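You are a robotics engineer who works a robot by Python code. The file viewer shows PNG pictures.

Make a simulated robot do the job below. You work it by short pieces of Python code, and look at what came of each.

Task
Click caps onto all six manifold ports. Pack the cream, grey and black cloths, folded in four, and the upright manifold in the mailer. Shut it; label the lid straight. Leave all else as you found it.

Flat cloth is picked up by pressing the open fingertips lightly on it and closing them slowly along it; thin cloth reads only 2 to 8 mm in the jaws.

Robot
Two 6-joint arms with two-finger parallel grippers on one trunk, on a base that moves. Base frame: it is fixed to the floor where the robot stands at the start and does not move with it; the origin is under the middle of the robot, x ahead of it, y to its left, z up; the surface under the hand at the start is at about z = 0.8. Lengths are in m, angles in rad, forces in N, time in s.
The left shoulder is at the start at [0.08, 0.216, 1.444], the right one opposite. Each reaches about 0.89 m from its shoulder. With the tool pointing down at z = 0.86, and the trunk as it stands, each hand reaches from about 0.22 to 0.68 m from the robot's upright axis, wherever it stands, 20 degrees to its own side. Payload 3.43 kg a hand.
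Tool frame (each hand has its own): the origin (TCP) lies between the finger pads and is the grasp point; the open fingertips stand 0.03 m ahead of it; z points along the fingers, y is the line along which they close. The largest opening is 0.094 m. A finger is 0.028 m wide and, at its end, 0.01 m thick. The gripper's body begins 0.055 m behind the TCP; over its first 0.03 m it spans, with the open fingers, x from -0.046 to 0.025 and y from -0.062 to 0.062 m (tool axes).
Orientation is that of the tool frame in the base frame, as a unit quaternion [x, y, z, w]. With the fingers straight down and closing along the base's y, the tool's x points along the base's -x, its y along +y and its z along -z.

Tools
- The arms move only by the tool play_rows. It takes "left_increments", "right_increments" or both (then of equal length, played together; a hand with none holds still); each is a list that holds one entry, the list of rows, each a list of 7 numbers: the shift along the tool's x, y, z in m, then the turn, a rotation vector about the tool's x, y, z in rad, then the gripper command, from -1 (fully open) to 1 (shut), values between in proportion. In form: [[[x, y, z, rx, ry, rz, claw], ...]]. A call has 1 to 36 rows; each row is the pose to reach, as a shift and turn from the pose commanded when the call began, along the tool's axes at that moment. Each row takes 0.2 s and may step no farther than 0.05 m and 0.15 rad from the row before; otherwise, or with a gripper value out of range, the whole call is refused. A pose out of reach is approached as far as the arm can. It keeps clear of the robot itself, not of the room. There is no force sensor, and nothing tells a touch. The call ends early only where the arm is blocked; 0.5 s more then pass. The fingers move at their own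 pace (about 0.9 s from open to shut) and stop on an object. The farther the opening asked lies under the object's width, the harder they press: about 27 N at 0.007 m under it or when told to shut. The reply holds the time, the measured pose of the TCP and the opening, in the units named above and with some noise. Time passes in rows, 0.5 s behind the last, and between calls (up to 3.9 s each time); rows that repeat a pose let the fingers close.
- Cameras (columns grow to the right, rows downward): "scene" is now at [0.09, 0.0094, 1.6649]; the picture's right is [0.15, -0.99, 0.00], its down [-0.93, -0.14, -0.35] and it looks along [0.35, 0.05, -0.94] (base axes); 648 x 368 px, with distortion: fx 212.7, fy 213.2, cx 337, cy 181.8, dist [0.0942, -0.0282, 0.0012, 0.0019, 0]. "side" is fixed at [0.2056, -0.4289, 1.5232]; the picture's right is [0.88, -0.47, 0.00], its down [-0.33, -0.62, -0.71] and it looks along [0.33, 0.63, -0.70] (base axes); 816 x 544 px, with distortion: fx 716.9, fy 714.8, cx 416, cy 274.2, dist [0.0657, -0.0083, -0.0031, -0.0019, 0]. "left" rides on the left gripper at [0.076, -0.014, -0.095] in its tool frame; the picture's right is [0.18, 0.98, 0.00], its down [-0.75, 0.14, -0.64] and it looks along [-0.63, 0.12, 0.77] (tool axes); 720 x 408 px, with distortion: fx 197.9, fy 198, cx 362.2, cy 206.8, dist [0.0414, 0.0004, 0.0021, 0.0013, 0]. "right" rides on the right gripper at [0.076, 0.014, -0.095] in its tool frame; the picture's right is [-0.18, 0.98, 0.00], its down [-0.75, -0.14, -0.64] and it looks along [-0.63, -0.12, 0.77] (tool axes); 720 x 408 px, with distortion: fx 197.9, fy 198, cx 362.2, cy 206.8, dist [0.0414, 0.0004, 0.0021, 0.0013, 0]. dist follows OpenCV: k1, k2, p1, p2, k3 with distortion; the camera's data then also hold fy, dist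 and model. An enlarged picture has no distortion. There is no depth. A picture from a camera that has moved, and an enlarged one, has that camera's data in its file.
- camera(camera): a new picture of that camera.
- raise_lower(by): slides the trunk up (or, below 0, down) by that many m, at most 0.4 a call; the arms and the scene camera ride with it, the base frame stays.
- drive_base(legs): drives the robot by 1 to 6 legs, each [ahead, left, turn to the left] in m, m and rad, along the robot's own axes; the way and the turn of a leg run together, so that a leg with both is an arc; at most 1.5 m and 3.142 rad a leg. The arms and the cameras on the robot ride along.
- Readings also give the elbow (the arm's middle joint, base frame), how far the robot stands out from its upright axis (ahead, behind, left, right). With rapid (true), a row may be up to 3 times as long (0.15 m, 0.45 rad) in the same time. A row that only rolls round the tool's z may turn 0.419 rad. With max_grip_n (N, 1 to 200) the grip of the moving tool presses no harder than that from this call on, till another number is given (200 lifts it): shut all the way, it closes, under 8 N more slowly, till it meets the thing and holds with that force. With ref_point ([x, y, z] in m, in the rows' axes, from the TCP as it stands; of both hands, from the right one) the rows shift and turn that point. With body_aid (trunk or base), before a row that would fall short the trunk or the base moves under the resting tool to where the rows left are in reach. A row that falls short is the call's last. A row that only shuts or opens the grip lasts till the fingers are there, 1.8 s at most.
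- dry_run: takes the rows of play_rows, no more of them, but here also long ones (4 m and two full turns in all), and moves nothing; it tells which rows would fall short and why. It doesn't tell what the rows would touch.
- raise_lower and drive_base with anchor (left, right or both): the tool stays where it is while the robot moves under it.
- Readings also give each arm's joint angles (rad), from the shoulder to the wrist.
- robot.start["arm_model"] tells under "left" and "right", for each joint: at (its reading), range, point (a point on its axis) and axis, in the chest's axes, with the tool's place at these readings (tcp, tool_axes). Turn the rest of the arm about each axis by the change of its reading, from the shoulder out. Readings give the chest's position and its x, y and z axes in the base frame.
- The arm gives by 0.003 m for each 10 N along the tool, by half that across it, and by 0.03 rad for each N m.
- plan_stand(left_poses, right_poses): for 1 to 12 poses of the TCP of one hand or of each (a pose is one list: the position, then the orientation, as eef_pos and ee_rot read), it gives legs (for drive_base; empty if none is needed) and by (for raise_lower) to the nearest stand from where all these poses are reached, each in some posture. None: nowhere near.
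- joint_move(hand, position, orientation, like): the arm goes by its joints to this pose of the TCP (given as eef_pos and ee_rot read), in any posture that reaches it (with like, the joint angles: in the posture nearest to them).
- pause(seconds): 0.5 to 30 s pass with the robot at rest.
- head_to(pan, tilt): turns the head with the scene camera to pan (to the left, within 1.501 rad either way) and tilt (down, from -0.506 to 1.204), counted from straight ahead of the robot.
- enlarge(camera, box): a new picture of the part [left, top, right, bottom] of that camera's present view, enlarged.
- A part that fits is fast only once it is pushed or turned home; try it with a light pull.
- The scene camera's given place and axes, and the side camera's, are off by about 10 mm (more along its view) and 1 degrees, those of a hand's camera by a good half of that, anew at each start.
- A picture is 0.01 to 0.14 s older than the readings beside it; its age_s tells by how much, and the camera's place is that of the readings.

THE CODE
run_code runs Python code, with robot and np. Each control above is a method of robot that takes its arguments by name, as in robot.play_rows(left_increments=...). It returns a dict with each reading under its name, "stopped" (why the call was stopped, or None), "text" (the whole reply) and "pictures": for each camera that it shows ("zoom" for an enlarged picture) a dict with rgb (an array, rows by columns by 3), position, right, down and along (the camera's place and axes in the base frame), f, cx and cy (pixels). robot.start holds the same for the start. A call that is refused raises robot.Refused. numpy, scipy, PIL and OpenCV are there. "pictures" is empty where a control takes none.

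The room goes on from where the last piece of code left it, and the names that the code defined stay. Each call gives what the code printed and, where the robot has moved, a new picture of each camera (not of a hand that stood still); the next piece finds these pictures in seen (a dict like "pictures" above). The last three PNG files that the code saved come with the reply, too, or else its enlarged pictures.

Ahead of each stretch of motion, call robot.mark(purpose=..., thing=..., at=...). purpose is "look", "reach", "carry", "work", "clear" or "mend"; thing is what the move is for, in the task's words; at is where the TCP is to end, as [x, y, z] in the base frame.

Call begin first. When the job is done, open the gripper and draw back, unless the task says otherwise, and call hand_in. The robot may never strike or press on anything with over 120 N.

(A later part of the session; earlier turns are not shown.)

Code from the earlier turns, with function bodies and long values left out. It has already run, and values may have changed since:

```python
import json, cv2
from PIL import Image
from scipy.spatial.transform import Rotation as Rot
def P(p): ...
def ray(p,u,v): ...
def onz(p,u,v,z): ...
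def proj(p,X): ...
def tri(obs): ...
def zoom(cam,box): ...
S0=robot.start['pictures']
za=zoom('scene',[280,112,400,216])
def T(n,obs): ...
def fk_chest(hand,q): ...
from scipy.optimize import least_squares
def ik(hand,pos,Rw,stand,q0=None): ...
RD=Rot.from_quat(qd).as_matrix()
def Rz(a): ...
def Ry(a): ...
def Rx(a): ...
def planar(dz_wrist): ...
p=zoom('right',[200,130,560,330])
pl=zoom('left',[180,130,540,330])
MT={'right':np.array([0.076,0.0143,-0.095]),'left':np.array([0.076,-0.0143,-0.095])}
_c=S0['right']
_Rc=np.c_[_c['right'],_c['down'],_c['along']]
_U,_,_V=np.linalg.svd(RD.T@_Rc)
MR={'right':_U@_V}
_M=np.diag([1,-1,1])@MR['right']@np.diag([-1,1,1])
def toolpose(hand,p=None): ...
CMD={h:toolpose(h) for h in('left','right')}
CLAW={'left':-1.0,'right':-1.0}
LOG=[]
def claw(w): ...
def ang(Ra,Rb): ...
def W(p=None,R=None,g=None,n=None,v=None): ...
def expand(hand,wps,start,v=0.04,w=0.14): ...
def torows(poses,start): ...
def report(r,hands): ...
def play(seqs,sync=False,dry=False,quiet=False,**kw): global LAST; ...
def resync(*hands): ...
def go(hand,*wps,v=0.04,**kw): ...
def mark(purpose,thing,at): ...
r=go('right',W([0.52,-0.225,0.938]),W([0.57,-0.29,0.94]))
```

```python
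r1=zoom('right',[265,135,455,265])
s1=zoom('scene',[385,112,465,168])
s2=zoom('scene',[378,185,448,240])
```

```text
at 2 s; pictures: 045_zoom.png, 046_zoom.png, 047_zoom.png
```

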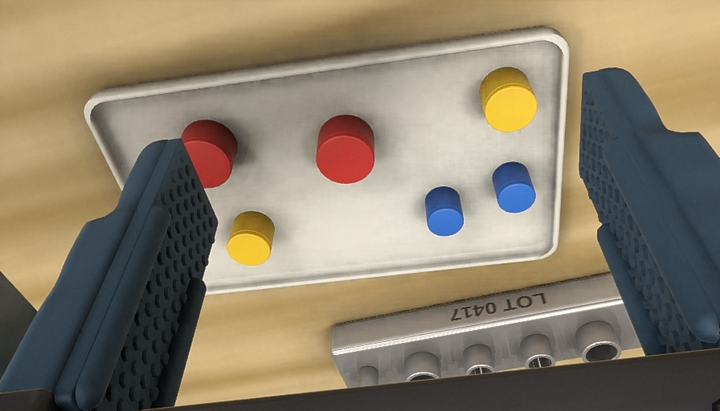

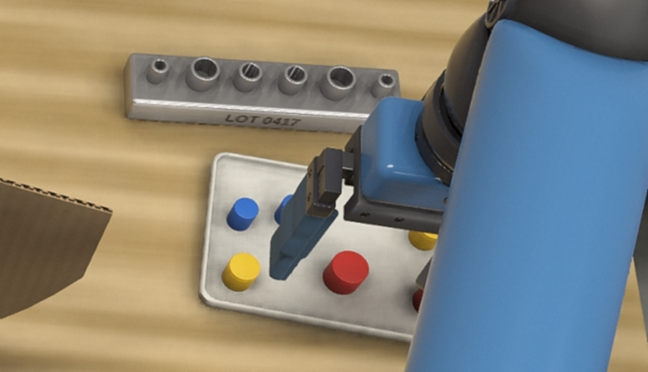

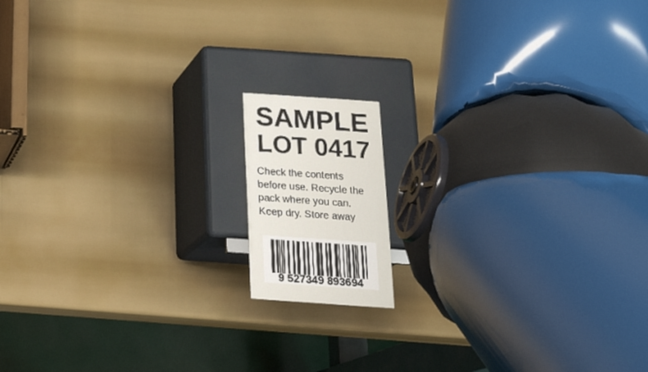

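```python
# rough positions
for n,(u,v) in dict(R1=(346,159),Y1=(509,106),Y2=(250,248),B1=(516,197),B2=(445,222),R2=(208,162)).items(): print(n,onz(r1,u,v,0.82))
for n,(u,v) in dict(p1=(160,65),p2=(204,68),p3=(250,70),p4=(295,73),p5=(341,76),p6=(388,78)).items(): print(n,onz(s1,u,v,0.835))
for n,(u,v) in dict(R1=(348,266),Y1=(242,268),B1=(243,208)).items(): print(n,onz(s1,u,v,0.82))
for n,(u,v) in dict(p2=(602,352),p3=(541,364)).items(): print(n,onz(r1,u,v,0.835))
for stand in [(0.04,-0.12,0.6,1.444),(0.04,-0.12,0.7,1.444),(0.05,-0.13,0.7,1.444),(0.04,-0.12,0.6,1.41)]:
    print(stand)
    for pos in ([0.765,-0.16,0.85],[0.765,-0.33,0.85],[0.62,-0.36,0.83],[0.57,-0.29,0.94]):
        for yaw in (np.pi/2,):
            q,e,pts=ik('right',pos,Rz(yaw)@RD,stand); print('  ',pos,np.round(q,2),round(e,4),pts[3])
```

```text
R1 [ 0.6341 -0.3117  0.82  ]
Y1 [ 0.6219 -0.2454  0.82  ]
Y2 [ 0.6735 -0.3648  0.82  ]
B1 [ 0.6665 -0.2443  0.82  ]
B2 [ 0.6747 -0.2756  0.82  ]
R2 [ 0.625  -0.3675  0.82  ]
p1 [ 0.7314 -0.1794  0.835 ]
p2 [ 0.7336 -0.2095  0.835 ]
p3 [ 0.7368 -0.2409  0.835 ]
p4 [ 0.7392 -0.2716  0.835 ]
p5 [ 0.7416 -0.303   0.835 ]
p6 [ 0.7449 -0.3349  0.835 ]
R1 [ 0.6026 -0.3148  0.82  ]
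Y1 [ 0.5903 -0.2453  0.82  ]
B1 [ 0.6362 -0.2444  0.82  ]
p2 [ 0.7598 -0.208   0.835 ]
p3 [ 0.7638 -0.2379  0.835 ]
(0.04, -0.12, 0.6, 1.444)
   [0.765, -0.16, 0.85] [ 0.43  0.66  0.    0.63 -0.   -1.28 -1.4 ] 0.0 [ 0.4751 -0.2102  1.1803]
   [0.765, -0.33, 0.85] [ 0.74  0.64  0.    0.65 -0.   -1.3  -1.71] 0.0 [ 0.4721 -0.2881  1.1765]
   [0.62, -0.36, 0.83] [ 0.87  0.15  0.    1.35 -0.   -1.51 -1.84] 0.0 [ 0.3163 -0.2772  1.0917]
   [0.57, -0.29, 0.94] [ 0.71 -0.02  0.    1.9  -0.   -1.89 -1.68] 0.0 [ 0.2584 -0.2563  1.0812]
(0.04, -0.12, 0.7, 1.444)
   [0.765, -0.16, 0.85] [ 0.56  0.58  0.    0.78 -0.   -1.35 -1.43] 0.0 [ 0.4659 -0.202   1.1602]
   [0.765, -0.33, 0.85] [ 0.88  0.59  0.    0.74 -0.   -1.34 -1.75] 0.0 [ 0.4694 -0.2758  1.1644]
   [0.62, -0.36, 0.83] [ 1.02  0.14  0.    1.38 -0.   -1.51 -1.89] 0.0 [ 0.3211 -0.2606  1.0901]
   [0.57, -0.29, 0.94] [ 0.87 -0.04  0.    1.93 -0.   -1.89 -1.74] 0.0 [ 0.2612 -0.2372  1.0805]
(0.05, -0.13, 0.7, 1.444)
   [0.765, -0.16, 0.85] [ 0.54  0.54  0.    0.84 -0.   -1.38 -1.41] 0.0 [ 0.464  -0.2089  1.1515]
   [0.765, -0.33, 0.85] [ 0.87  0.54  0.    0.84 -0.   -1.38 -1.74] 0.0 [ 0.4644 -0.2796  1.1519]
   [0.62, -0.36, 0.83] [ 1.01  0.1   0.    1.42 -0.   -1.52 -1.88] 0.0 [ 0.319  -0.2653  1.0872]
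   [0.57, -0.29, 0.94] [ 0.84 -0.07  0.    1.96 -0.   -1.89 -1.72] 0.0 [ 0.2601 -0.245   1.08  ]
(0.04, -0.12, 0.6, 1.41)
   [0.765, -0.16, 0.85] [ 0.43  0.6   0.    0.85 -0.   -1.44 -1.4 ] 0.0 [ 0.4591 -0.213   1.1318]
   [0.765, -0.33, 0.85] [ 0.74  0.59  0.    0.86 -0.   -1.45 -1.71] 0.0 [ 0.457  -0.2859  1.1292]
   [0.62, -0.36, 0.83] [ 0.87  0.14  0.    1.48 -0.   -1.62 -1.84] 0.0 [ 0.3122 -0.276   1.0566]
   [0.57, -0.29, 0.94] [ 0.71  0.01  0.    1.99 -0.   -1.99 -1.68] 0.0 [ 0.267  -0.2572  1.0481]
at 2 s; pictures: none, as the robot has not moved
```

```python
def leg_to(x,y,th,cur):
    cx,cy,ct=cur; d=Rz(-ct)[:2,:2]@np.array([x-cx,y-cy]); t=th-ct
    if abs(t)>1e-4:
        V=np.array([[np.sin(t)/t,-(1-np.cos(t))/t],[(1-np.cos(t))/t,np.sin(t)/t]]); d=np.linalg.solve(V,d)
    return [float(d[0]),float(d[1]),float(t)]
mark('reach','caps',[0.57,-0.29,0.94])
r=robot.drive_base(legs=[leg_to(0.045,-0.13,0.7,LAST['robot x, y, heading'])],anchor='right'); LAST=r
print(r['text'])
report(r,['right'])
```

```text
t: 7.5
left_eef_pos: [0.1882, 0.4672, 0.9449]
left_ee_rot: [-0.339, 0.941, -0.001, 0.0]
left_gripper_width: 0.0941
left_joint angles: [0.351, 0.237, 0.0, 1.607, 0.0, -1.845, -0.353]
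left_elbow: [0.029, 0.195, 1.1]
right_eef_pos: [0.5659, -0.2947, 0.9395]
right_ee_rot: [0.003, 1.0, 0.002, 0.002]
right_gripper_width: 0.0941
right_joint angles: [0.855, -0.065, 0.0, 1.957, 0.003, -1.89, -0.155]
right_elbow: [0.256, -0.244, 1.08]
trunk travel left (down, up): [-0.775, 0.065]
robot x, y, heading: [0.0463, -0.1296, 0.694]
stands out: [0.54, 0.38, 0.43, 0.52]
chest position: [0.0441, -0.127, 1.4434]
chest axes: [[0.7704, 0.6375, -0.0002], [-0.6375, 0.7704, 0.0], [0.0001, 0.0001, 1.0]]
head pan, tilt: [0.155, 1.211]
right at [ 0.5661 -0.2945  0.9398] err mm [-3.9 -4.5 -0.2] rot err [ 0.0032 -0.0024 -0.0062] w 0.0941 q [0.855, -0.065, 0.0, 1.957, 0.003, -1.89, -0.155]
t 7.5 stopped None chest [0.0441, -0.127, 1.4434] base [0.0463, -0.1296, 0.694]
at 7 s; pictures: scene, right, left, side
```

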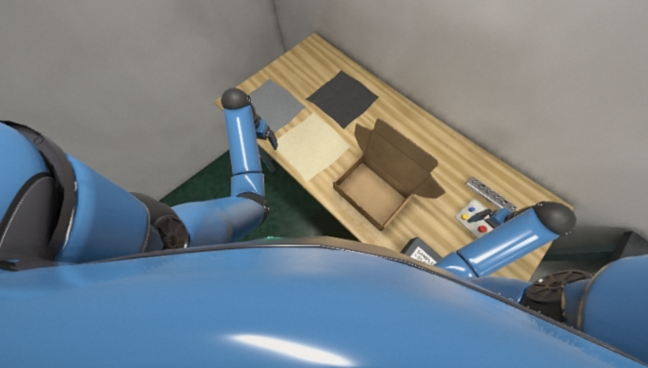

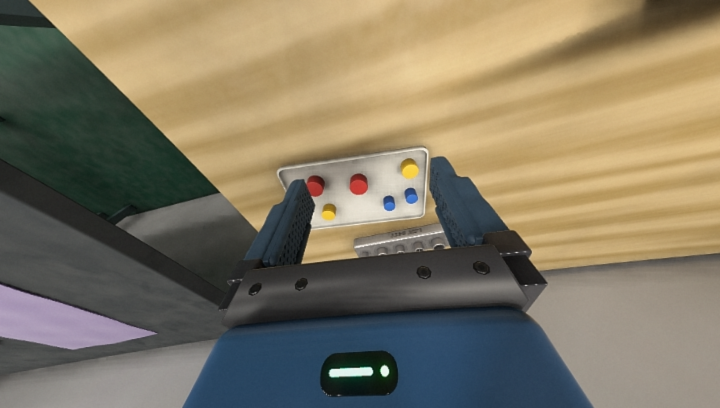

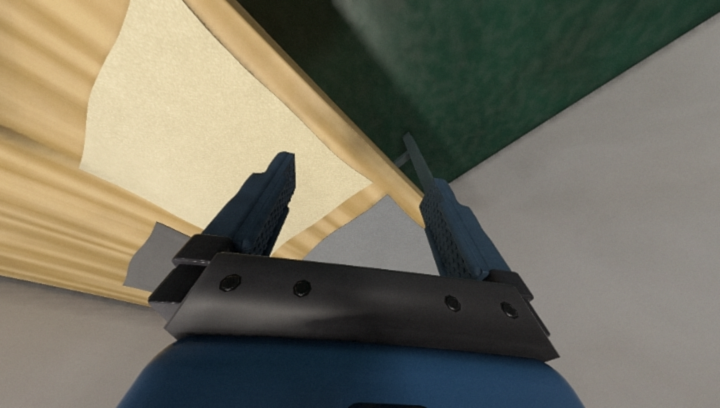

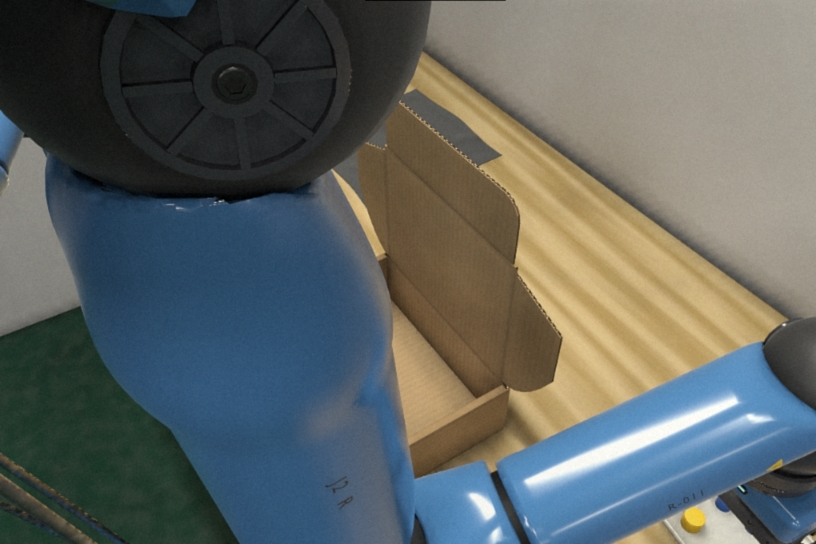

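```python
resync('right','left')
r2=zoom('right',[265,135,455,265])
sB_box=zoom('scene',[320,110,460,240]); sB_cl=zoom('scene',[230,60,390,190]); sB_man=zoom('scene',[445,165,535,245])
lB=robot.camera(camera='left')['pictures']['left']; scB=robot.camera(camera='scene')['pictures']['scene']
YAW=np.pi/2+0.08; RC=Rz(YAW)@RD
mark('reach','red cap',[0.634,-0.312,0.885])
r=go('right',W([0.634,-0.312,0.885],RC,claw(0.04),n=8))if False else go('right',W([0.634,-0.312,0.885],RC,claw(0.04)))
```

```text
right at [ 0.6342 -0.3125  0.8851] err mm [ 0.2 -0.5  0.1] rot err [0.0024 0.0042 0.0035] w 0.0399 q [0.871, 0.113, 0.0, 1.58, 0.002, -1.698, -1.833]
t 10.2 stopped None chest [0.0444, -0.1271, 1.4434] base [0.0462, -0.1295, 0.694]
at 10 s; pictures: scene, right, side, 054_zoom.png, 055_zoom.png, 056_zoom.png
```

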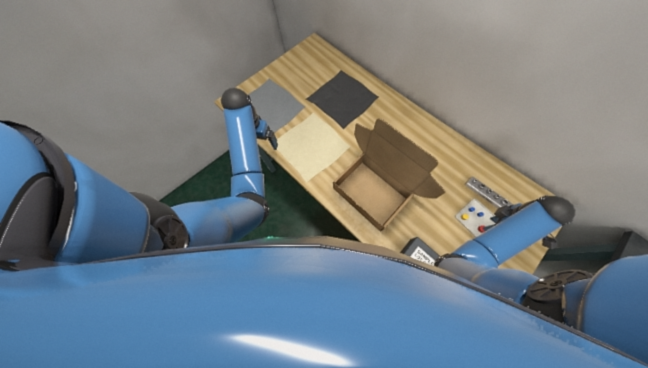

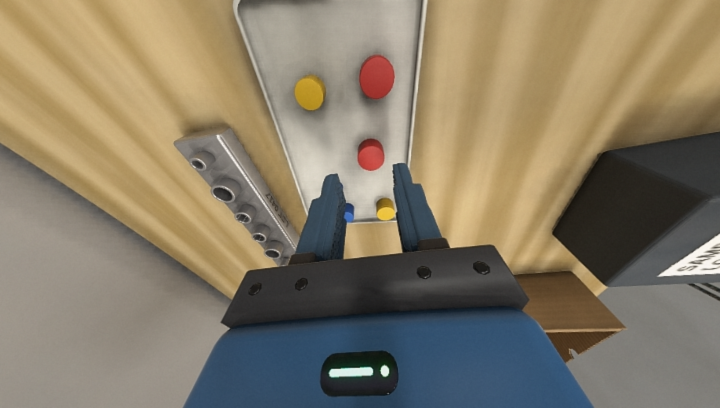

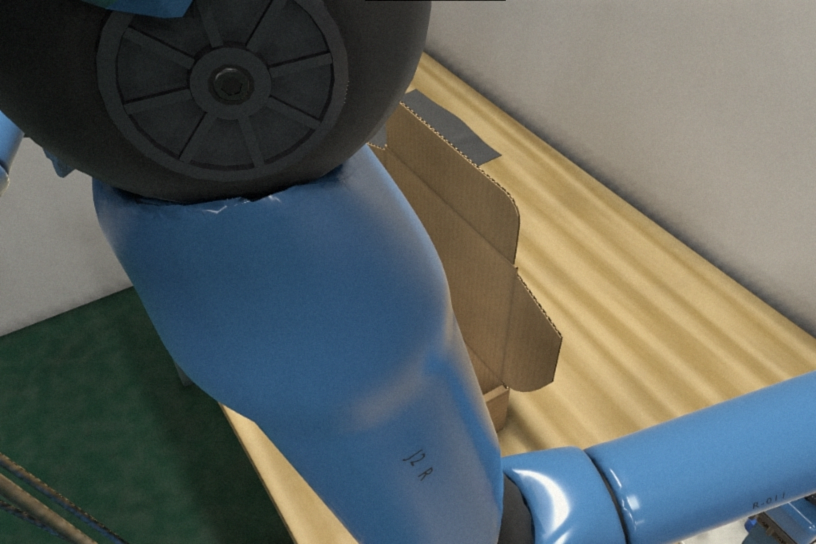

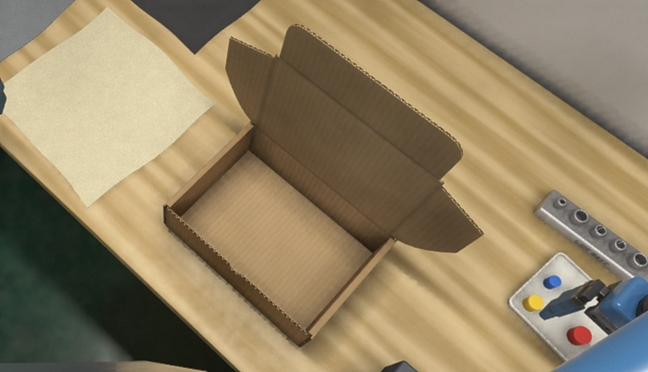

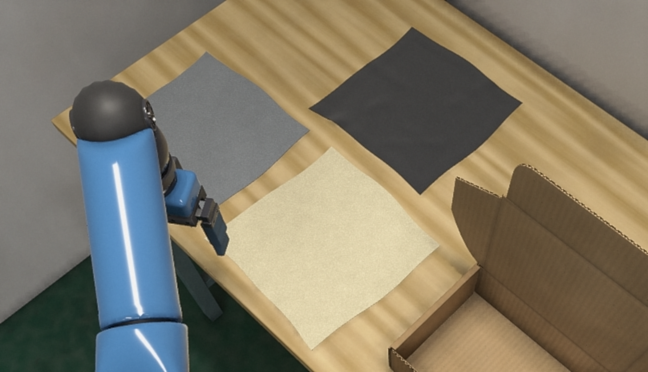

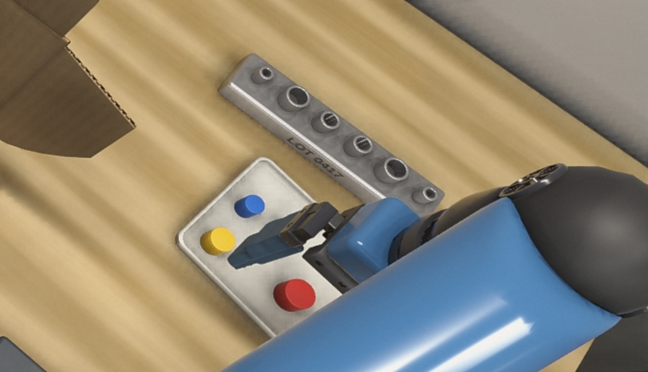

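```python
r3=zoom('right',[270,40,450,235])
r3m=zoom('right',[165,115,315,275])
r3c=zoom('right',[310,125,430,230])
print(CMD['right'],CLAW)
```

```text
(array([ 0.634, -0.312,  0.885]), array([[ 0.0799, -0.9968, -0.    ],
       [-0.9968, -0.0799,  0.    ],
       [-0.    , -0.    , -1.    ]])) {'left': -1.0, 'right': 0.14893617021276606}
at 10 s; pictures: 062_zoom.png, 063_zoom.png, 064_zoom.png
```

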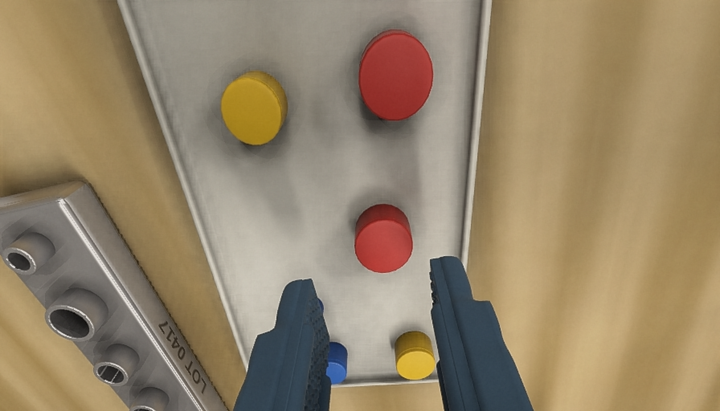

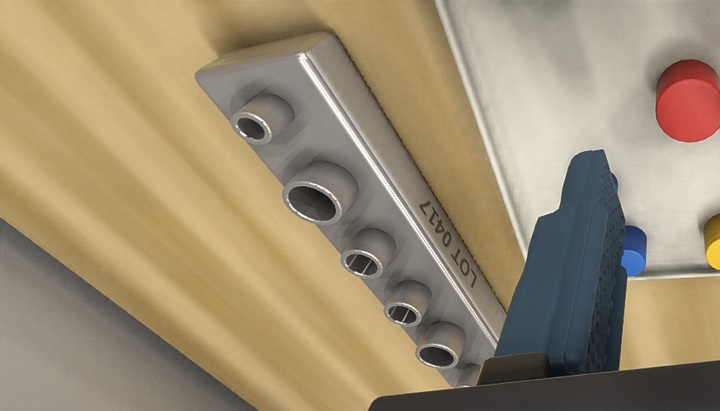

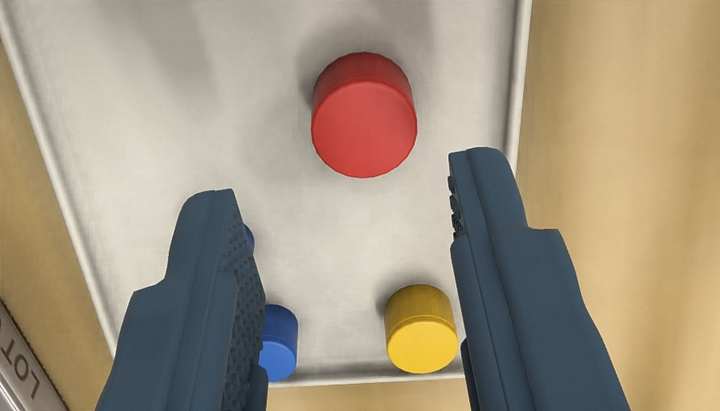

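```python
def corr(pic,d):
    """apply mount correction d=(t in tool axes, rotvec in tool axes)"""
    hand=pic['hand']; pt,R=toolpose(hand,pic)
    Rc=R@Rot.from_rotvec(d[3:6]).as_matrix()@MR[hand]
    q=dict(pic); q.update(position=pt+R@(MT[hand]+d[:3]),right=Rc[:,0],down=Rc[:,1],along=Rc[:,2]); return q
def projN(p,X):
    X=np.asarray(X,float)-p['position']; c=X@np.c_[p['right'],p['down'],p['along']]
    x,y=c[...,0]/c[...,2],c[...,1]/c[...,2]
    if p.get('dist') is not None:
        k1,k2,p1,p2,k3=p['dist']; r2_=x*x+y*y; k=1+k1*r2_+k2*r2_*r2_
        x,y=x*k+2*p1*x*y+p2*(r2_+2*x*x), y*k+p1*(r2_+2*y*y)+2*p2*x*y
    return np.stack([p['f']*x+p['cx'],p.get('fy',p['f'])*y+p['cy']],-1)
def score(rgb,col):
    a=rgb.astype(float); R_,G_,B_=a[...,0],a[...,1],a[...,2]; s=R_+G_+B_+20
    if col=='R': return (R_-G_)/s, 0.16
    if col=='Y': return (np.minimum(R_,G_)-B_)/s, 0.2
    if col=='B': return (B_-R_)/s, 0.2
def blob(pic,col,uv,up=4):
    s,th=score(pic['rgb'],col); s=cv2.resize(s.astype(np.float32),None,fx=up,fy=up,interpolation=cv2.INTER_LINEAR)
    n,lab=cv2.connectedComponents((s>th).astype(np.uint8)); l=lab[int(uv[1]*up),int(uv[0]*up)]
    if l==0: return None
    c=max(cv2.findContours((lab==l).astype(np.uint8),cv2.RETR_EXTERNAL,cv2.CHAIN_APPROX_NONE)[0],key=len)[:,0]
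    return (c+0.5)/up-0.5
TH=np.linspace(0,2*np.pi,72,endpoint=False); CIR=np.c_[np.cos(TH),np.sin(TH),0*TH]
DIRS=np.c_[np.cos(TH[::3]),np.sin(TH[::3])]
def cyl(x,y,z0,z1,r): return np.r_[CIR*r+[x,y,z0],CIR*r+[x,y,z1]]
caps0=dict(R1=(0.6341,-0.3117),Y1=(0.6219,-0.2454),Y2=(0.6735,-0.3648),B1=(0.6665,-0.2443),B2=(0.6747,-0.2756),R2=(0.625,-0.3675))
r0=p
for q_ in (r0,r1,r2,r3,r3c,r3m): q_['hand']='right'
OBS=[]
for pic,names in ((r0,['Y1','B1','B2']),(r1,['R1','Y1','Y2','B1','B2']),(r2,['R1','Y1','Y2','B1','B2']),(r3,['R2','Y2']),(r3c,['R1','Y1'])):
    for n in names:
        uv=projN(pic,[*caps0[n],0.815]); c=blob(pic,n[0],uv)
        if c is None: print('miss',n,uv); continue
        OBS.append((pic,n,(c@DIRS.T).max(0))); print(n,np.round(uv),np.round(c.mean(0)),np.round(np.ptp(c,axis=0)))
names=list(caps0)
def unpack(v):
    return v[:6],{n:v[6+2*i:8+2*i] for i,n in enumerate(names)},v[18],dict(zip('RYB',v[19:22])),dict(zip('RYB',v[22:25]))
def res(v):
    d,xy,z0,z1,rr=unpack(v); out=[d[:3]/0.004,d[3:]/0.008]
    for pic,n,sup in OBS:
        uv=projN(corr(pic,d),cyl(*xy[n],z0,z1[n[0]],rr[n[0]]))
        out.append(((uv@DIRS.T).max(0)-sup)/pic['f']*700/3)
    return np.concatenate(out)
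v0=np.r_[np.zeros(6),np.ravel([caps0[n] for n in names]),0.803,[0.82]*3,[0.011,0.009,0.007]]
s=least_squares(res,v0,x_scale=1e-3); print(unpack(s.x)); print(np.round(np.sqrt((s.fun[6:].reshape(-1,24)**2).mean(1))*3,2))
print(np.sqrt(np.diag(np.linalg.inv(s.jac.T@s.jac))))
```

```text
Y1 [273. 180.] [278. 175.] [26. 32.]
B1 [290. 221.] [293. 215.] [19. 26.]
B2 [255. 232.] [258. 226.] [20. 26.]
R1 [346. 152.] [345. 149.] [58. 68.]
Y1 [507. 100.] [507. 100.] [56. 63.]
Y2 [252. 241.] [251. 238.] [44. 52.]
B1 [514. 190.] [513. 187.] [41. 49.]
B2 [444. 215.] [443. 211.] [37. 48.]
R1 [357. 159.] [355. 155.] [58. 68.]
Y1 [515. 107.] [515. 106.] [55. 62.]
Y2 [262. 247.] [261. 243.] [43. 52.]
B1 [522. 195.] [521. 192.] [41. 49.]
B2 [453. 220.] [452. 216.] [36. 48.]
R2 [375.  79.] [395.  75.] [74. 90.]
Y2 [234. 106.] [254. 107.] [62. 72.]
R1 [329. 116.] [363. 115.] [106. 126.]
Y1 [397. 332.] [420. 330.] [70. 88.]
(array([ 0.0104, -0.0009,  0.0001,  0.008 , -0.0083, -0.0012]), {'R1': array([ 0.6295, -0.3159]), 'Y1': array([ 0.6179, -0.2467]), 'Y2': array([ 0.6714, -0.3709]), 'B1': array([ 0.663 , -0.2459]), 'B2': array([ 0.6712, -0.2781]), 'R2': array([ 0.6212, -0.3756])}, np.float64(0.7992964458089706), {'R': np.float64(0.8151346412418478), 'Y': np.float64(0.8154774545563653), 'B': np.float64(0.8154837926217292)}, {'R': np.float64(0.012217253562651215), 'Y': np.float64(0.009731977345368462), 'B': np.float64(0.00765414343463891)})
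[1.14 0.75 0.72 0.32 0.76 0.58 0.66 0.56 0.34 0.67 0.67 0.7  0.49 0.75
 1.51 0.43 1.03]
[0.0009 0.0012 0.004  0.0042 0.0049 0.0029 0.0004 0.0003 0.0003 0.0003
 0.0005 0.0004 0.0007 0.0004 0.0007 0.0004 0.0005 0.0004 0.0041 0.0042
 0.0042 0.0042 0.0001 0.0001 0.0002]
at 10 s; pictures: none, as the robot has not moved
```

```python
DC={'right':s.x[:6].copy(),'left':np.zeros(6)}
def draw(pic,polys,name,scale=1.5,pts=()):
    im=cv2.resize(np.ascontiguousarray(pic['rgb']),None,fx=scale,fy=scale,interpolation=cv2.INTER_CUBIC)
    for X,col in polys:
        uv=(projN(pic,X)+0.5)*scale-0.5; cv2.polylines(im,[np.round(uv*16).astype(np.int32)],True,col,1,cv2.LINE_AA,4)
    for X,col in pts:
        uv=(projN(pic,X)+0.5)*scale-0.5; cv2.drawMarker(im,tuple(np.round(uv).astype(int).tolist()),col,cv2.MARKER_CROSS,10,1)
    if name: Image.fromarray(im).save(name)
    return im
def fingers(pic,w):
    pt,R=toolpose(pic['hand'],pic); out=[]
    for sg in(-1,1):
        for y in (w/2,w/2+0.01):
            out.append(np.array([[0.014,sg*y,0.03],[-0.014,sg*y,0.03],[-0.014,sg*y,-0.03],[0.014,sg*y,-0.03]])@R.T+pt)
    return out
for pic,w,nm in((r3c,0.04,'a.png'),(r0,0.0941,'b.png')):
    draw(corr(pic,DC['right']),[(F,(0,255,0)) for F in fingers(pic,w)],nm)
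draw(r3c,[(F,(255,0,0)) for F in fingers(r3c,0.04)],'c.png');
```

```text
at 10 s; pictures: a.png, b.png, c.png
```

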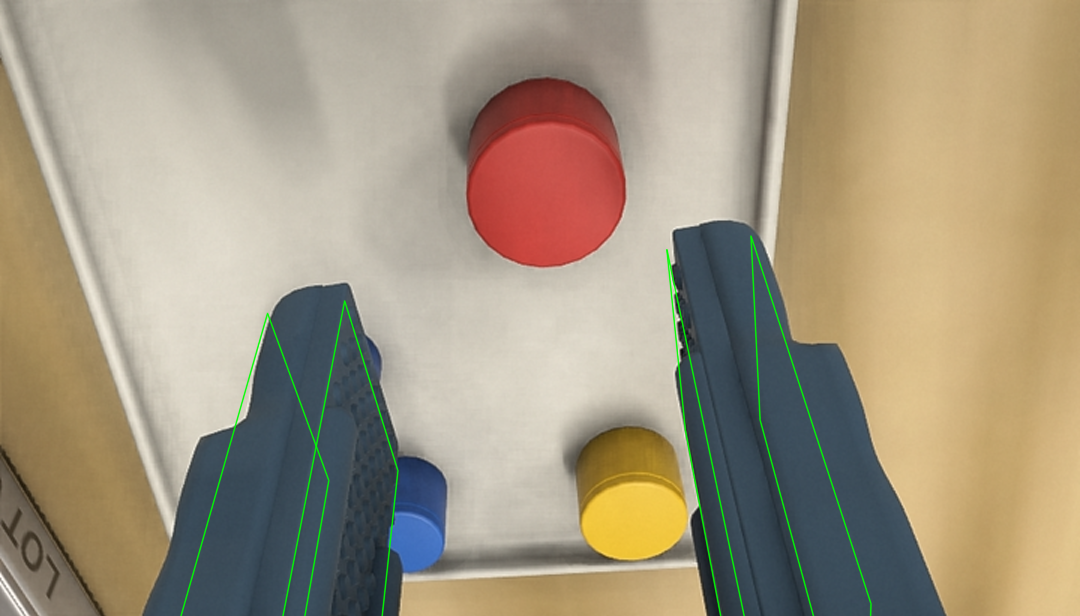

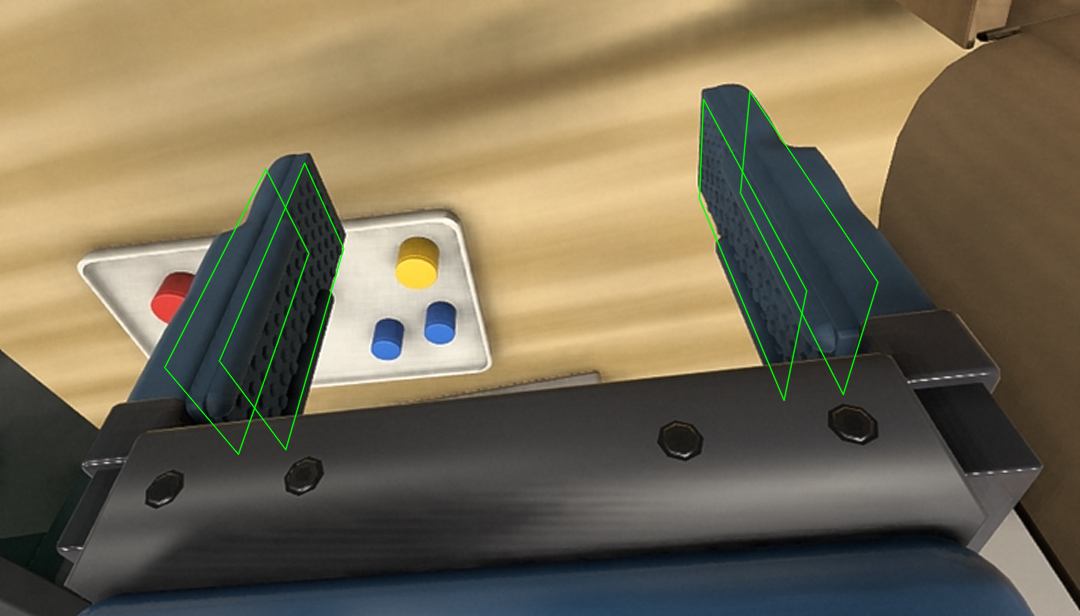

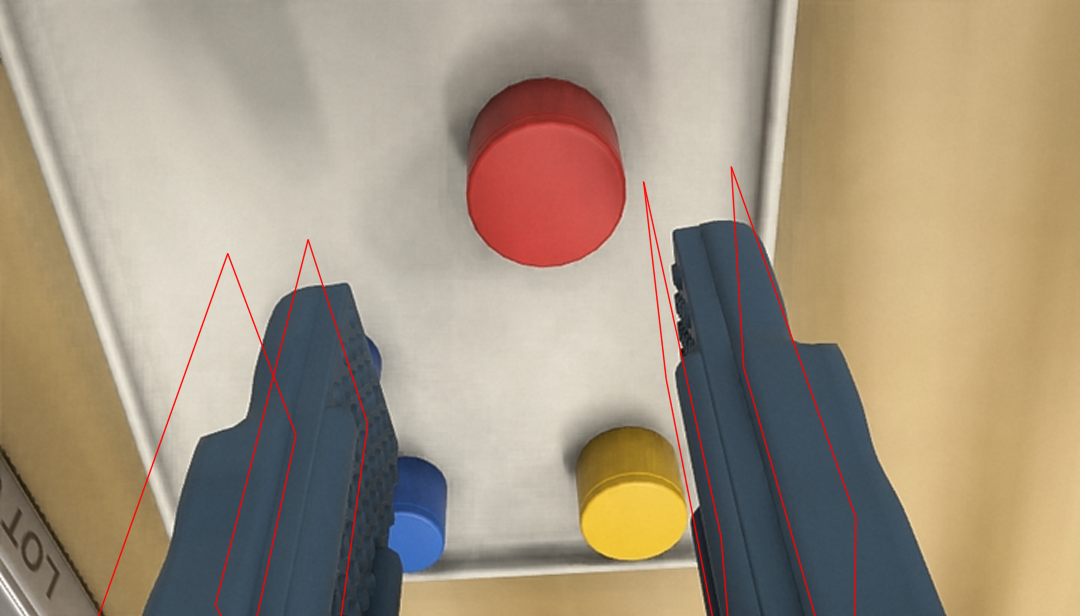

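```python
FO=[(r3c,0.04,-1,(231.0,189.0)),(r3c,0.04,1,(449.0,153.7)),(r0,0.0941,-1,(205.0,101.7)),(r0,0.0941,1,(467.8,59.7))]
def res2(v):
    out=[res(v[:25])]; d=v[:6]; fx,fz,dy=v[25:28]
    out.append([(fx-0.0135)/0.0008,(fz-0.0295)/0.0008,(dy-0.0005)/0.0007])
    for pic,w,sg,uv in FO:
        pt,R=toolpose('right',pic); out.append((projN(corr(pic,d),pt+R@[fx,sg*(w/2+dy),fz])-uv)/pic['f']*700/1.2)
    return np.concatenate(out)
s2_=least_squares(res2,np.r_[s.x,0.0135,0.0295,0.0005],x_scale=1e-3); print(unpack(s2_.x[:25]),s2_.x[25:],s2_.fun[-11:])
print(np.round(np.sqrt((s2_.fun[6:-11].reshape(-1,24)**2).mean(1))*3,2))
DC['right']=s2_.x[:6].copy(); _,CAPS,Z0,Z1,RR=unpack(s2_.x[:25])
C=lambda pic: corr(pic,DC[pic['hand']])
T('p2',[(C(r1),602,353),(C(r3m),437,355)]);T('p3',[(C(r1),541,364),(C(r3m),402,314)]);T('p4',[(C(r1),481,371),(C(r3m),362,263)]);T('p5',[(C(r1),422,378),(C(r3m),312,202)])
T('corner',[(C(r1),333,353),(C(r3m),301,54)])
for n,(u,v) in dict(p6=(252,128),p5=(312,202),p4=(362,263),p3=(402,314),p2=(437,355)).items(): print(n,onz(C(r3m),u,v,0.833))
```

```text
(array([ 0.0108, -0.0018, -0.0052,  0.0052, -0.0105, -0.0029]), {'R1': array([ 0.6298, -0.3159]), 'Y1': array([ 0.6181, -0.2467]), 'Y2': array([ 0.6717, -0.3709]), 'B1': array([ 0.6633, -0.2458]), 'B2': array([ 0.6715, -0.278 ]), 'R2': array([ 0.6216, -0.3756])}, np.float64(0.8047385154162126), {'R': np.float64(0.8205834849898643), 'Y': np.float64(0.8210004750971617), 'B': np.float64(0.8209157341932352)}, {'R': np.float64(0.012206986274456816), 'Y': np.float64(0.009713937111204465), 'B': np.float64(0.0076650563463375575)}) [0.0135 0.0297 0.0008] [ 0.0114  0.2674  0.4538 -0.2858 -0.1639 -0.7795  0.0151  0.2714  0.4328
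  0.5078 -0.1669]
[1.15 0.74 0.72 0.28 0.76 0.55 0.65 0.54 0.32 0.65 0.71 0.71 0.49 0.8
 1.5  0.4  1.03]
p2 [ 0.7601 -0.208   0.8358] [0.0005 0.0005]
p3 [ 0.7634 -0.2388  0.8361] [0.0005 0.0005]
p4 [ 0.7663 -0.2698  0.8349] [0.0001 0.0001]
p5 [ 0.769  -0.3013  0.8343] [0.0009 0.0009]
corner [ 0.7538 -0.3486  0.821 ] [0.0004 0.0004]
p6 [ 0.7743 -0.3307  0.833 ]
p5 [ 0.7714 -0.2997  0.833 ]
p4 [ 0.7681 -0.2681  0.833 ]
p3 [ 0.7656 -0.236   0.833 ]
p2 [ 0.7618 -0.2052  0.833 ]
at 10 s; pictures: none, as the robot has not moved
```

```python
for z in (0.805,0.811):
    print(z,[onz(C(r3c),u,v,z)[:2] for u,v in ((519,10),(511,140),(530,10),(521,140))])
T('rim c1',[(C(r1),554,32),(C(r0),302,144)])
for u,v in ((100,97),(330,64),(548,33),(563,60),(552,250),(300,283)): print(onz(C(r1),u,v,0.810)[:2])
im=draw(C(r3),[(CIR*RR[n[0]]+[*CAPS[n],Z1[n[0]]],(0,255,0)) for n in CAPS],'a.png')
```

```text
0.805 [array([ 0.5926, -0.3343]), array([ 0.5927, -0.3017]), array([ 0.5901, -0.3341]), array([ 0.5902, -0.3014])]
0.811 [array([ 0.5938, -0.3365]), array([ 0.5939, -0.305 ]), array([ 0.5914, -0.3363]), array([ 0.5915, -0.3047])]
rim c1 [ 0.5991 -0.2251  0.8021] [0.0012 0.0012]
[ 0.5887 -0.4098]
[ 0.5915 -0.3141]
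[ 0.5941 -0.2298]
[ 0.6064 -0.224 ]
[ 0.7083 -0.2276]
[ 0.7085 -0.3563]
at 10 s; pictures: a.png
```

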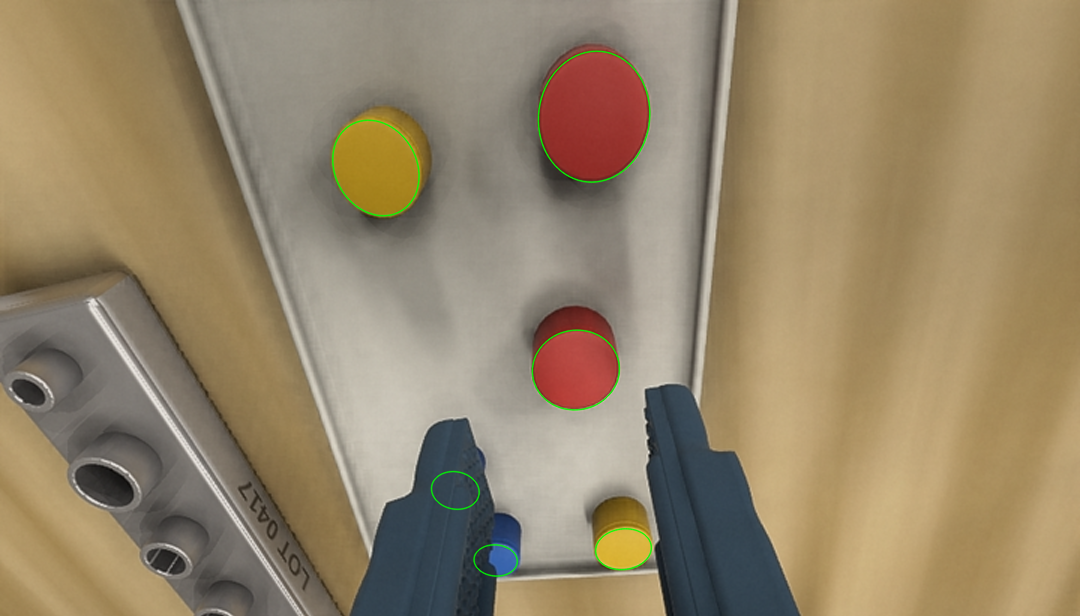

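```python
tgt=[*CAPS['R1'],0.8375]
mark('reach','red cap',tgt)
r=go('right',W([*CAPS['R1'],0.855],g=claw(0.034),n=2),W(tgt,n=2),W(n=1),W(g=claw(0.012),n=1))
def hz(box,hand='right'):
    z=zoom(hand,box); z['hand']=hand; return z
g1=hz([320,130,430,235]); g1w=hz([270,40,450,235]); g1m=hz([100,100,320,290])
```

```text
right at [ 0.6301 -0.3164  0.8376] err mm [ 0.3 -0.5  0.1] rot err [-0.0035 -0.0024  0.0021] w 0.0239 q [0.88, 0.11, 0.0, 1.436, -0.003, -1.543, -1.841]
t 12.0 stopped None chest [0.0442, -0.127, 1.4434] base [0.0462, -0.1295, 0.694]
at 12 s; pictures: scene, right, side, 067_zoom.png, 068_zoom.png, 069_zoom.png
```

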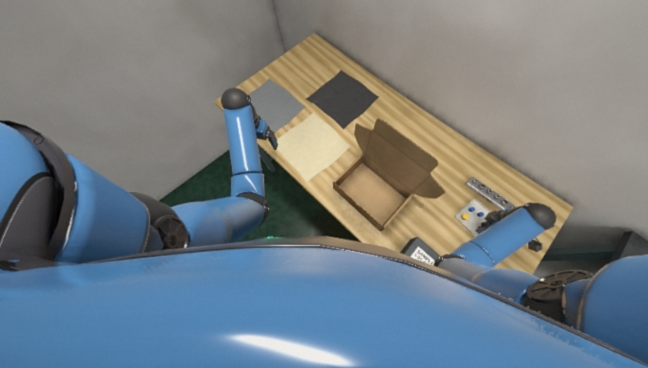

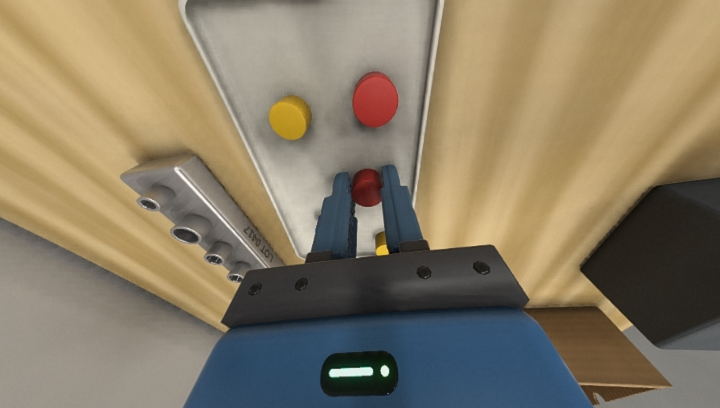

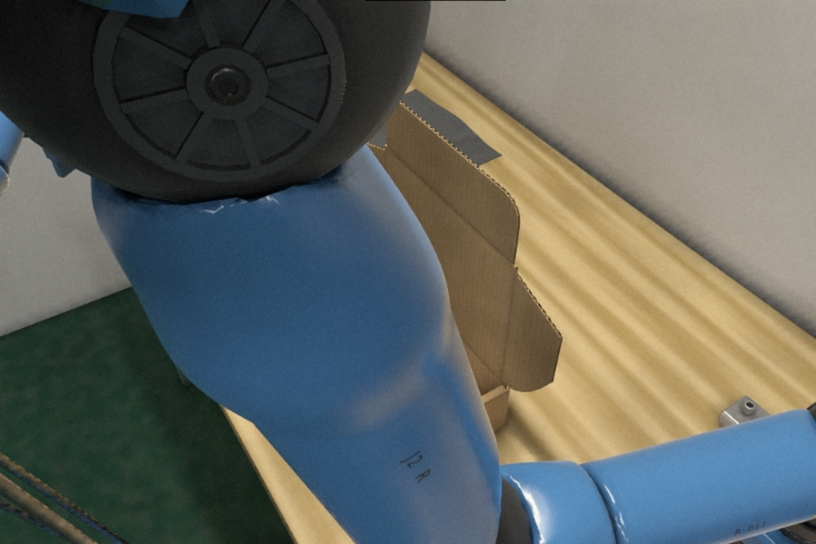

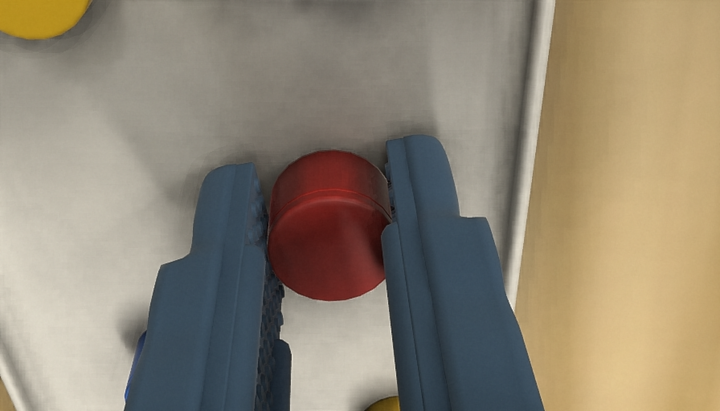

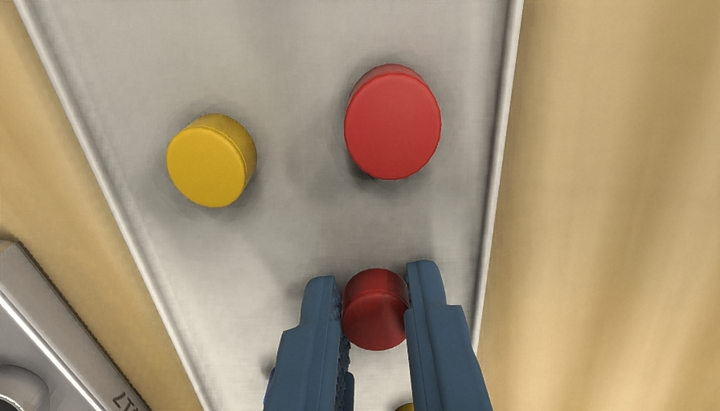

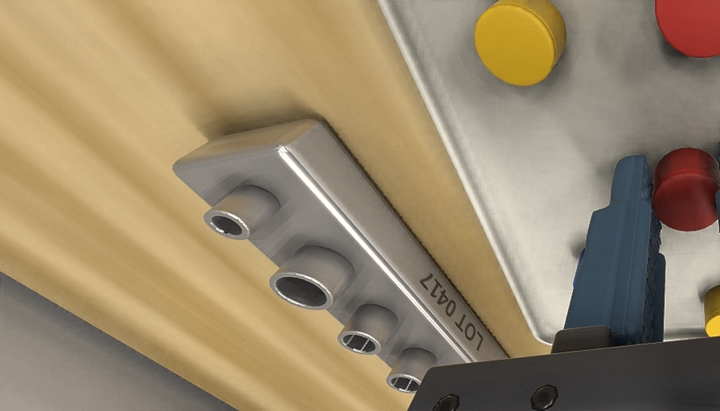

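```python
tgt=[0.7605,-0.208,0.888]
mark('carry','red cap',[0.7605,-0.208,0.856])
r=go('right',W([*CAPS['R1'],0.86],n=1),W([0.66,-0.29,0.885]),W([0.75,-0.217,0.892]),W(tgt,n=1),W(n=1))
h1=hz([310,20,430,140]); h1b=hz([310,110,430,230]); h1w=hz([270,0,470,230])
```

```text
right at [ 0.7606 -0.208   0.8884] err mm [0.1 0.  0.4] rot err [-0.0032 -0.003   0.0021] w 0.0239 q [0.623, 0.485, 0.0, 1.054, -0.003, -1.536, -1.585]
t 14.0 stopped None chest [0.0439, -0.1272, 1.4434] base [0.0462, -0.1295, 0.694]
at 14 s; pictures: scene, right, side, 073_zoom.png, 074_zoom.png, 075_zoom.png
```

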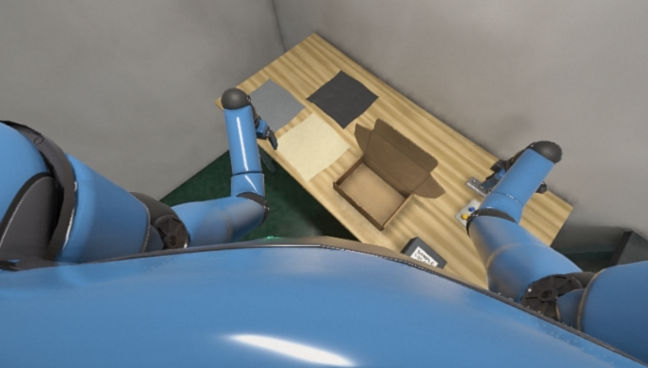

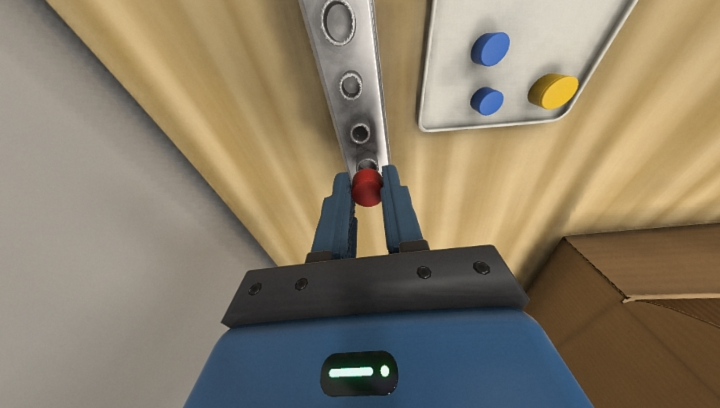

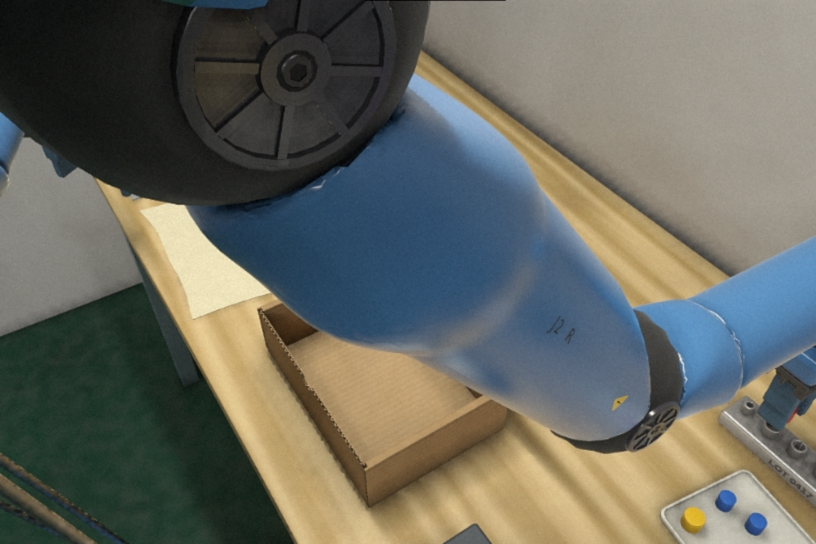

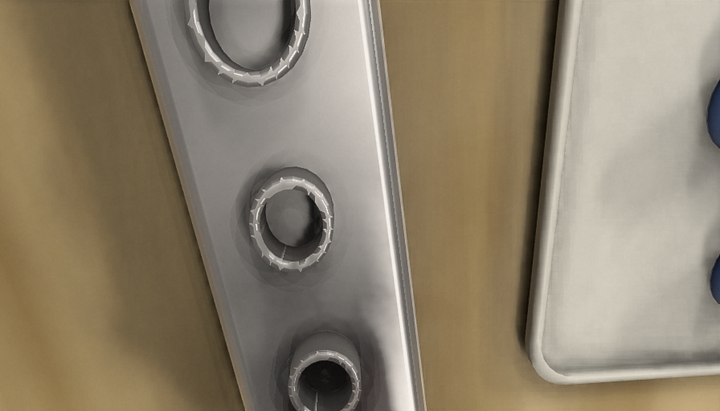

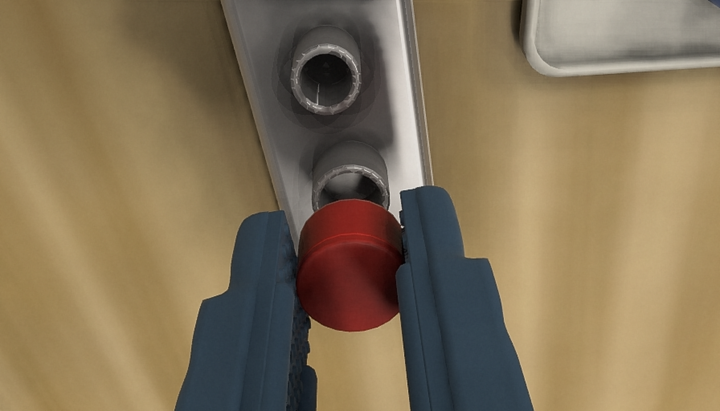

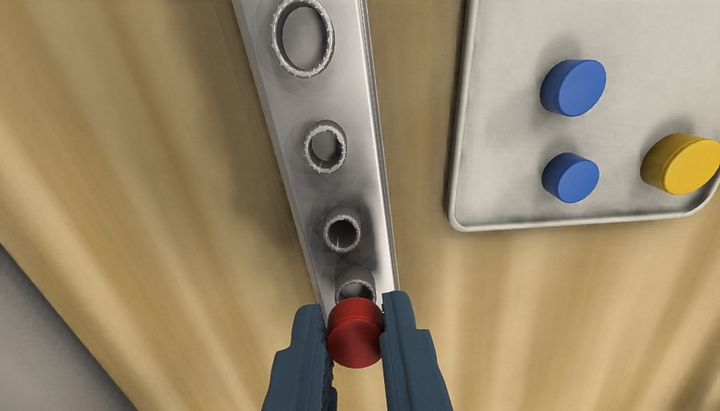

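```python
h1c=hz([460,20,590,130])
def addobs(pic,ns):
    for n in ns:
        uv=projN(C(pic),[*CAPS[n],0.818]); c=blob(pic,n[0],uv); OBS.append((pic,n,(c@DIRS.T).max(0))); print(n,np.round(uv),np.round(c.mean(0)),np.round(np.ptp(c,axis=0)))
addobs(g1w,['R2','Y2']); addobs(h1c,['B1','B2','Y1'])
PO=[(r1,2,602,353),(r1,3,541,364),(r3m,6,252,128),(r3m,5,312,202),(r3m,4,362,263),(r3m,3,402,314),(r3m,2,437,355),
    (g1m,6,227,224.5),(g1m,5,301.5,291),(g1m,4,359,342),(h1,4,291,223.5),(h1b,3,325.5,79),(h1w,5,302,39)]
def portxy(m,i): return np.array([m[0],m[1]])+(i-3.5)*m[3]*np.array([np.sin(m[2]),-np.cos(m[2])])
views=[]
for pic in [o[0] for o in OBS]+[o[0] for o in PO]:
    k=tuple(np.round(pic['position'],4))
    if k not in views: views.append(k)
def res3(v):
    d,xy,z0,z1,rr=unpack(v[:25]); fx,fz,dy=v[25:28]; m=v[28:33]; dv=v[33:].reshape(-1,3)
    out=[d[:3]/0.005,d[3:]/0.008,[(fx-0.0135)/0.0008,(fz-0.0295)/0.0008,(dy-0.0005)/0.0007],dv.ravel()/0.0004]
    def cc(pic):
        q=corr(pic,d); q['position']=q['position']+dv[views.index(tuple(np.round(pic['position'],4)))]; return q
    for pic,w,sg,uv in FO:
        pt,R=toolpose('right',pic); out.append((projN(corr(pic,d),pt+R@[fx,sg*(w/2+dy),fz])-uv)/pic['f']*700/1.2)
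    for pic,n,sup in OBS:
        out.append(((projN(cc(pic),cyl(*xy[n],z0,z1[n[0]],rr[n[0]]))@DIRS.T).max(0)-sup)/pic['f']*700/2.5)
    for pic,i,u,v_ in PO:
        out.append((projN(cc(pic),[*portxy(m,i),m[4]])-[u,v_])/pic['f']*700/1.0)
    return np.concatenate(out)
s3=least_squares(res3,np.r_[s2_.x,0.765,-0.254,0.09,0.031,0.835,np.zeros(3*len(views))],x_scale=1e-3)
print(unpack(s3.x[:25]),s3.x[25:28],s3.x[28:33],s3.x[33:].reshape(-1,3)*1000,s3.fun[-2*len(PO):].reshape(-1,2).T)
print(np.sqrt(np.diag(np.linalg.inv(s3.jac.T@s3.jac)))[[0,1,2,3,4,5,18,28,29,30,31,32]])
DC['right']=s3.x[:6].copy(); _,CAPS,Z0,Z1,RR=unpack(s3.x[:25]); MAN=s3.x[28:33].copy()
print([portxy(MAN,i) for i in range(1,7)])
def rect(pic,c,z,half=(0.02,0.02),res=0.0001,yaw=0.0):
    # top-down map: image up = +x, image left = +y
    a=np.arange(-half[0],half[0],res);b=np.arange(-half[1],half[1],res)
    A,B=np.meshgrid(-a,-b,indexing='ij'); X=np.stack([A,B,0*A],-1)@Rz(yaw).T+[c[0],c[1],z]
    uv=projN(pic,X).astype(np.float32)
    return cv2.remap(np.ascontiguousarray(pic['rgb']),uv[...,0],uv[...,1],cv2.INTER_CUBIC)
PR={1:0.0055,2:0.0100,3:0.0075,4:0.0075,5:0.0100,6:0.0055}
def portview(pic,i,xy=None):
    xy=portxy(MAN,i) if xy is None else xy
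    im=rect(C(pic),xy,MAN[4],(0.015,0.015),0.0001)
    cv2.circle(im,(150,150),int(PR[i]*1e4),(0,255,0),1,cv2.LINE_AA); cv2.drawMarker(im,(150,150),(0,255,0),cv2.MARKER_CROSS,12,1); return im
Image.fromarray(np.vstack([np.hstack([portview(h1b,2),portview(h1b,3),portview(h1,4),portview(h1w,5)]),np.hstack([portview(r3m,2),portview(r3m,3),portview(g1m,5),portview(g1m,6)])])).save('a.png')
```

```text
R2 [390. 129.] [391. 123.] [ 98. 116.]
Y2 [207. 168.] [212. 160.] [88. 92.]
B1 [242. 301.] [229. 293.] [112.  98.]
B2 [249. 108.] [239. 106.] [115. 118.]
Y1 [480. 271.] [462. 263.] [166. 127.]
(array([ 0.0102, -0.0015, -0.0055,  0.0076, -0.0067, -0.0031]), {'R1': array([ 0.6296, -0.316 ]), 'Y1': array([ 0.6178, -0.2469]), 'Y2': array([ 0.6715, -0.371 ]), 'B1': array([ 0.6628, -0.2458]), 'B2': array([ 0.6703, -0.2779]), 'R2': array([ 0.6213, -0.3756])}, np.float64(0.804891310883037), {'R': np.float64(0.8203063396564904), 'Y': np.float64(0.8207365742316832), 'B': np.float64(0.8211531942402435)}, {'R': np.float64(0.012261205353482697), 'Y': np.float64(0.009793926250402), 'B': np.float64(0.007422944363483801)}) [0.0134 0.0296 0.0008] [ 0.7648 -0.2546  0.0997  0.0311  0.8353] [[-0.0321 -0.069   0.0766]
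 [ 0.0464  0.1239 -0.2506]
 [ 0.088   0.0883  0.0529]
 [-0.2339 -0.2314  0.0493]
 [ 0.1526  0.131  -0.3495]
 [-0.0209 -0.0429  0.4213]] [[-0.7591 -1.1152 -1.1613 -0.0077 -1.0795 -0.2249 -1.4433  0.5327  0.6154
   0.9366  0.669   0.9726 -0.6227]
 [ 0.2626 -0.5401 -1.2897  0.1222 -0.2994 -1.5255 -0.0795  0.5481  0.2382
   0.754   2.4767  0.0797 -0.8607]]
[0.0006 0.0003 0.0012 0.0016 0.0019 0.0018 0.0012 0.0004 0.0004 0.0034
 0.0001 0.0012]
[array([ 0.7571, -0.1773]), array([ 0.7602, -0.2082]), array([ 0.7633, -0.2392]), array([ 0.7664, -0.2701]), array([ 0.7694, -0.3011]), array([ 0.7725, -0.332 ])]
at 14 s; pictures: a.png
```

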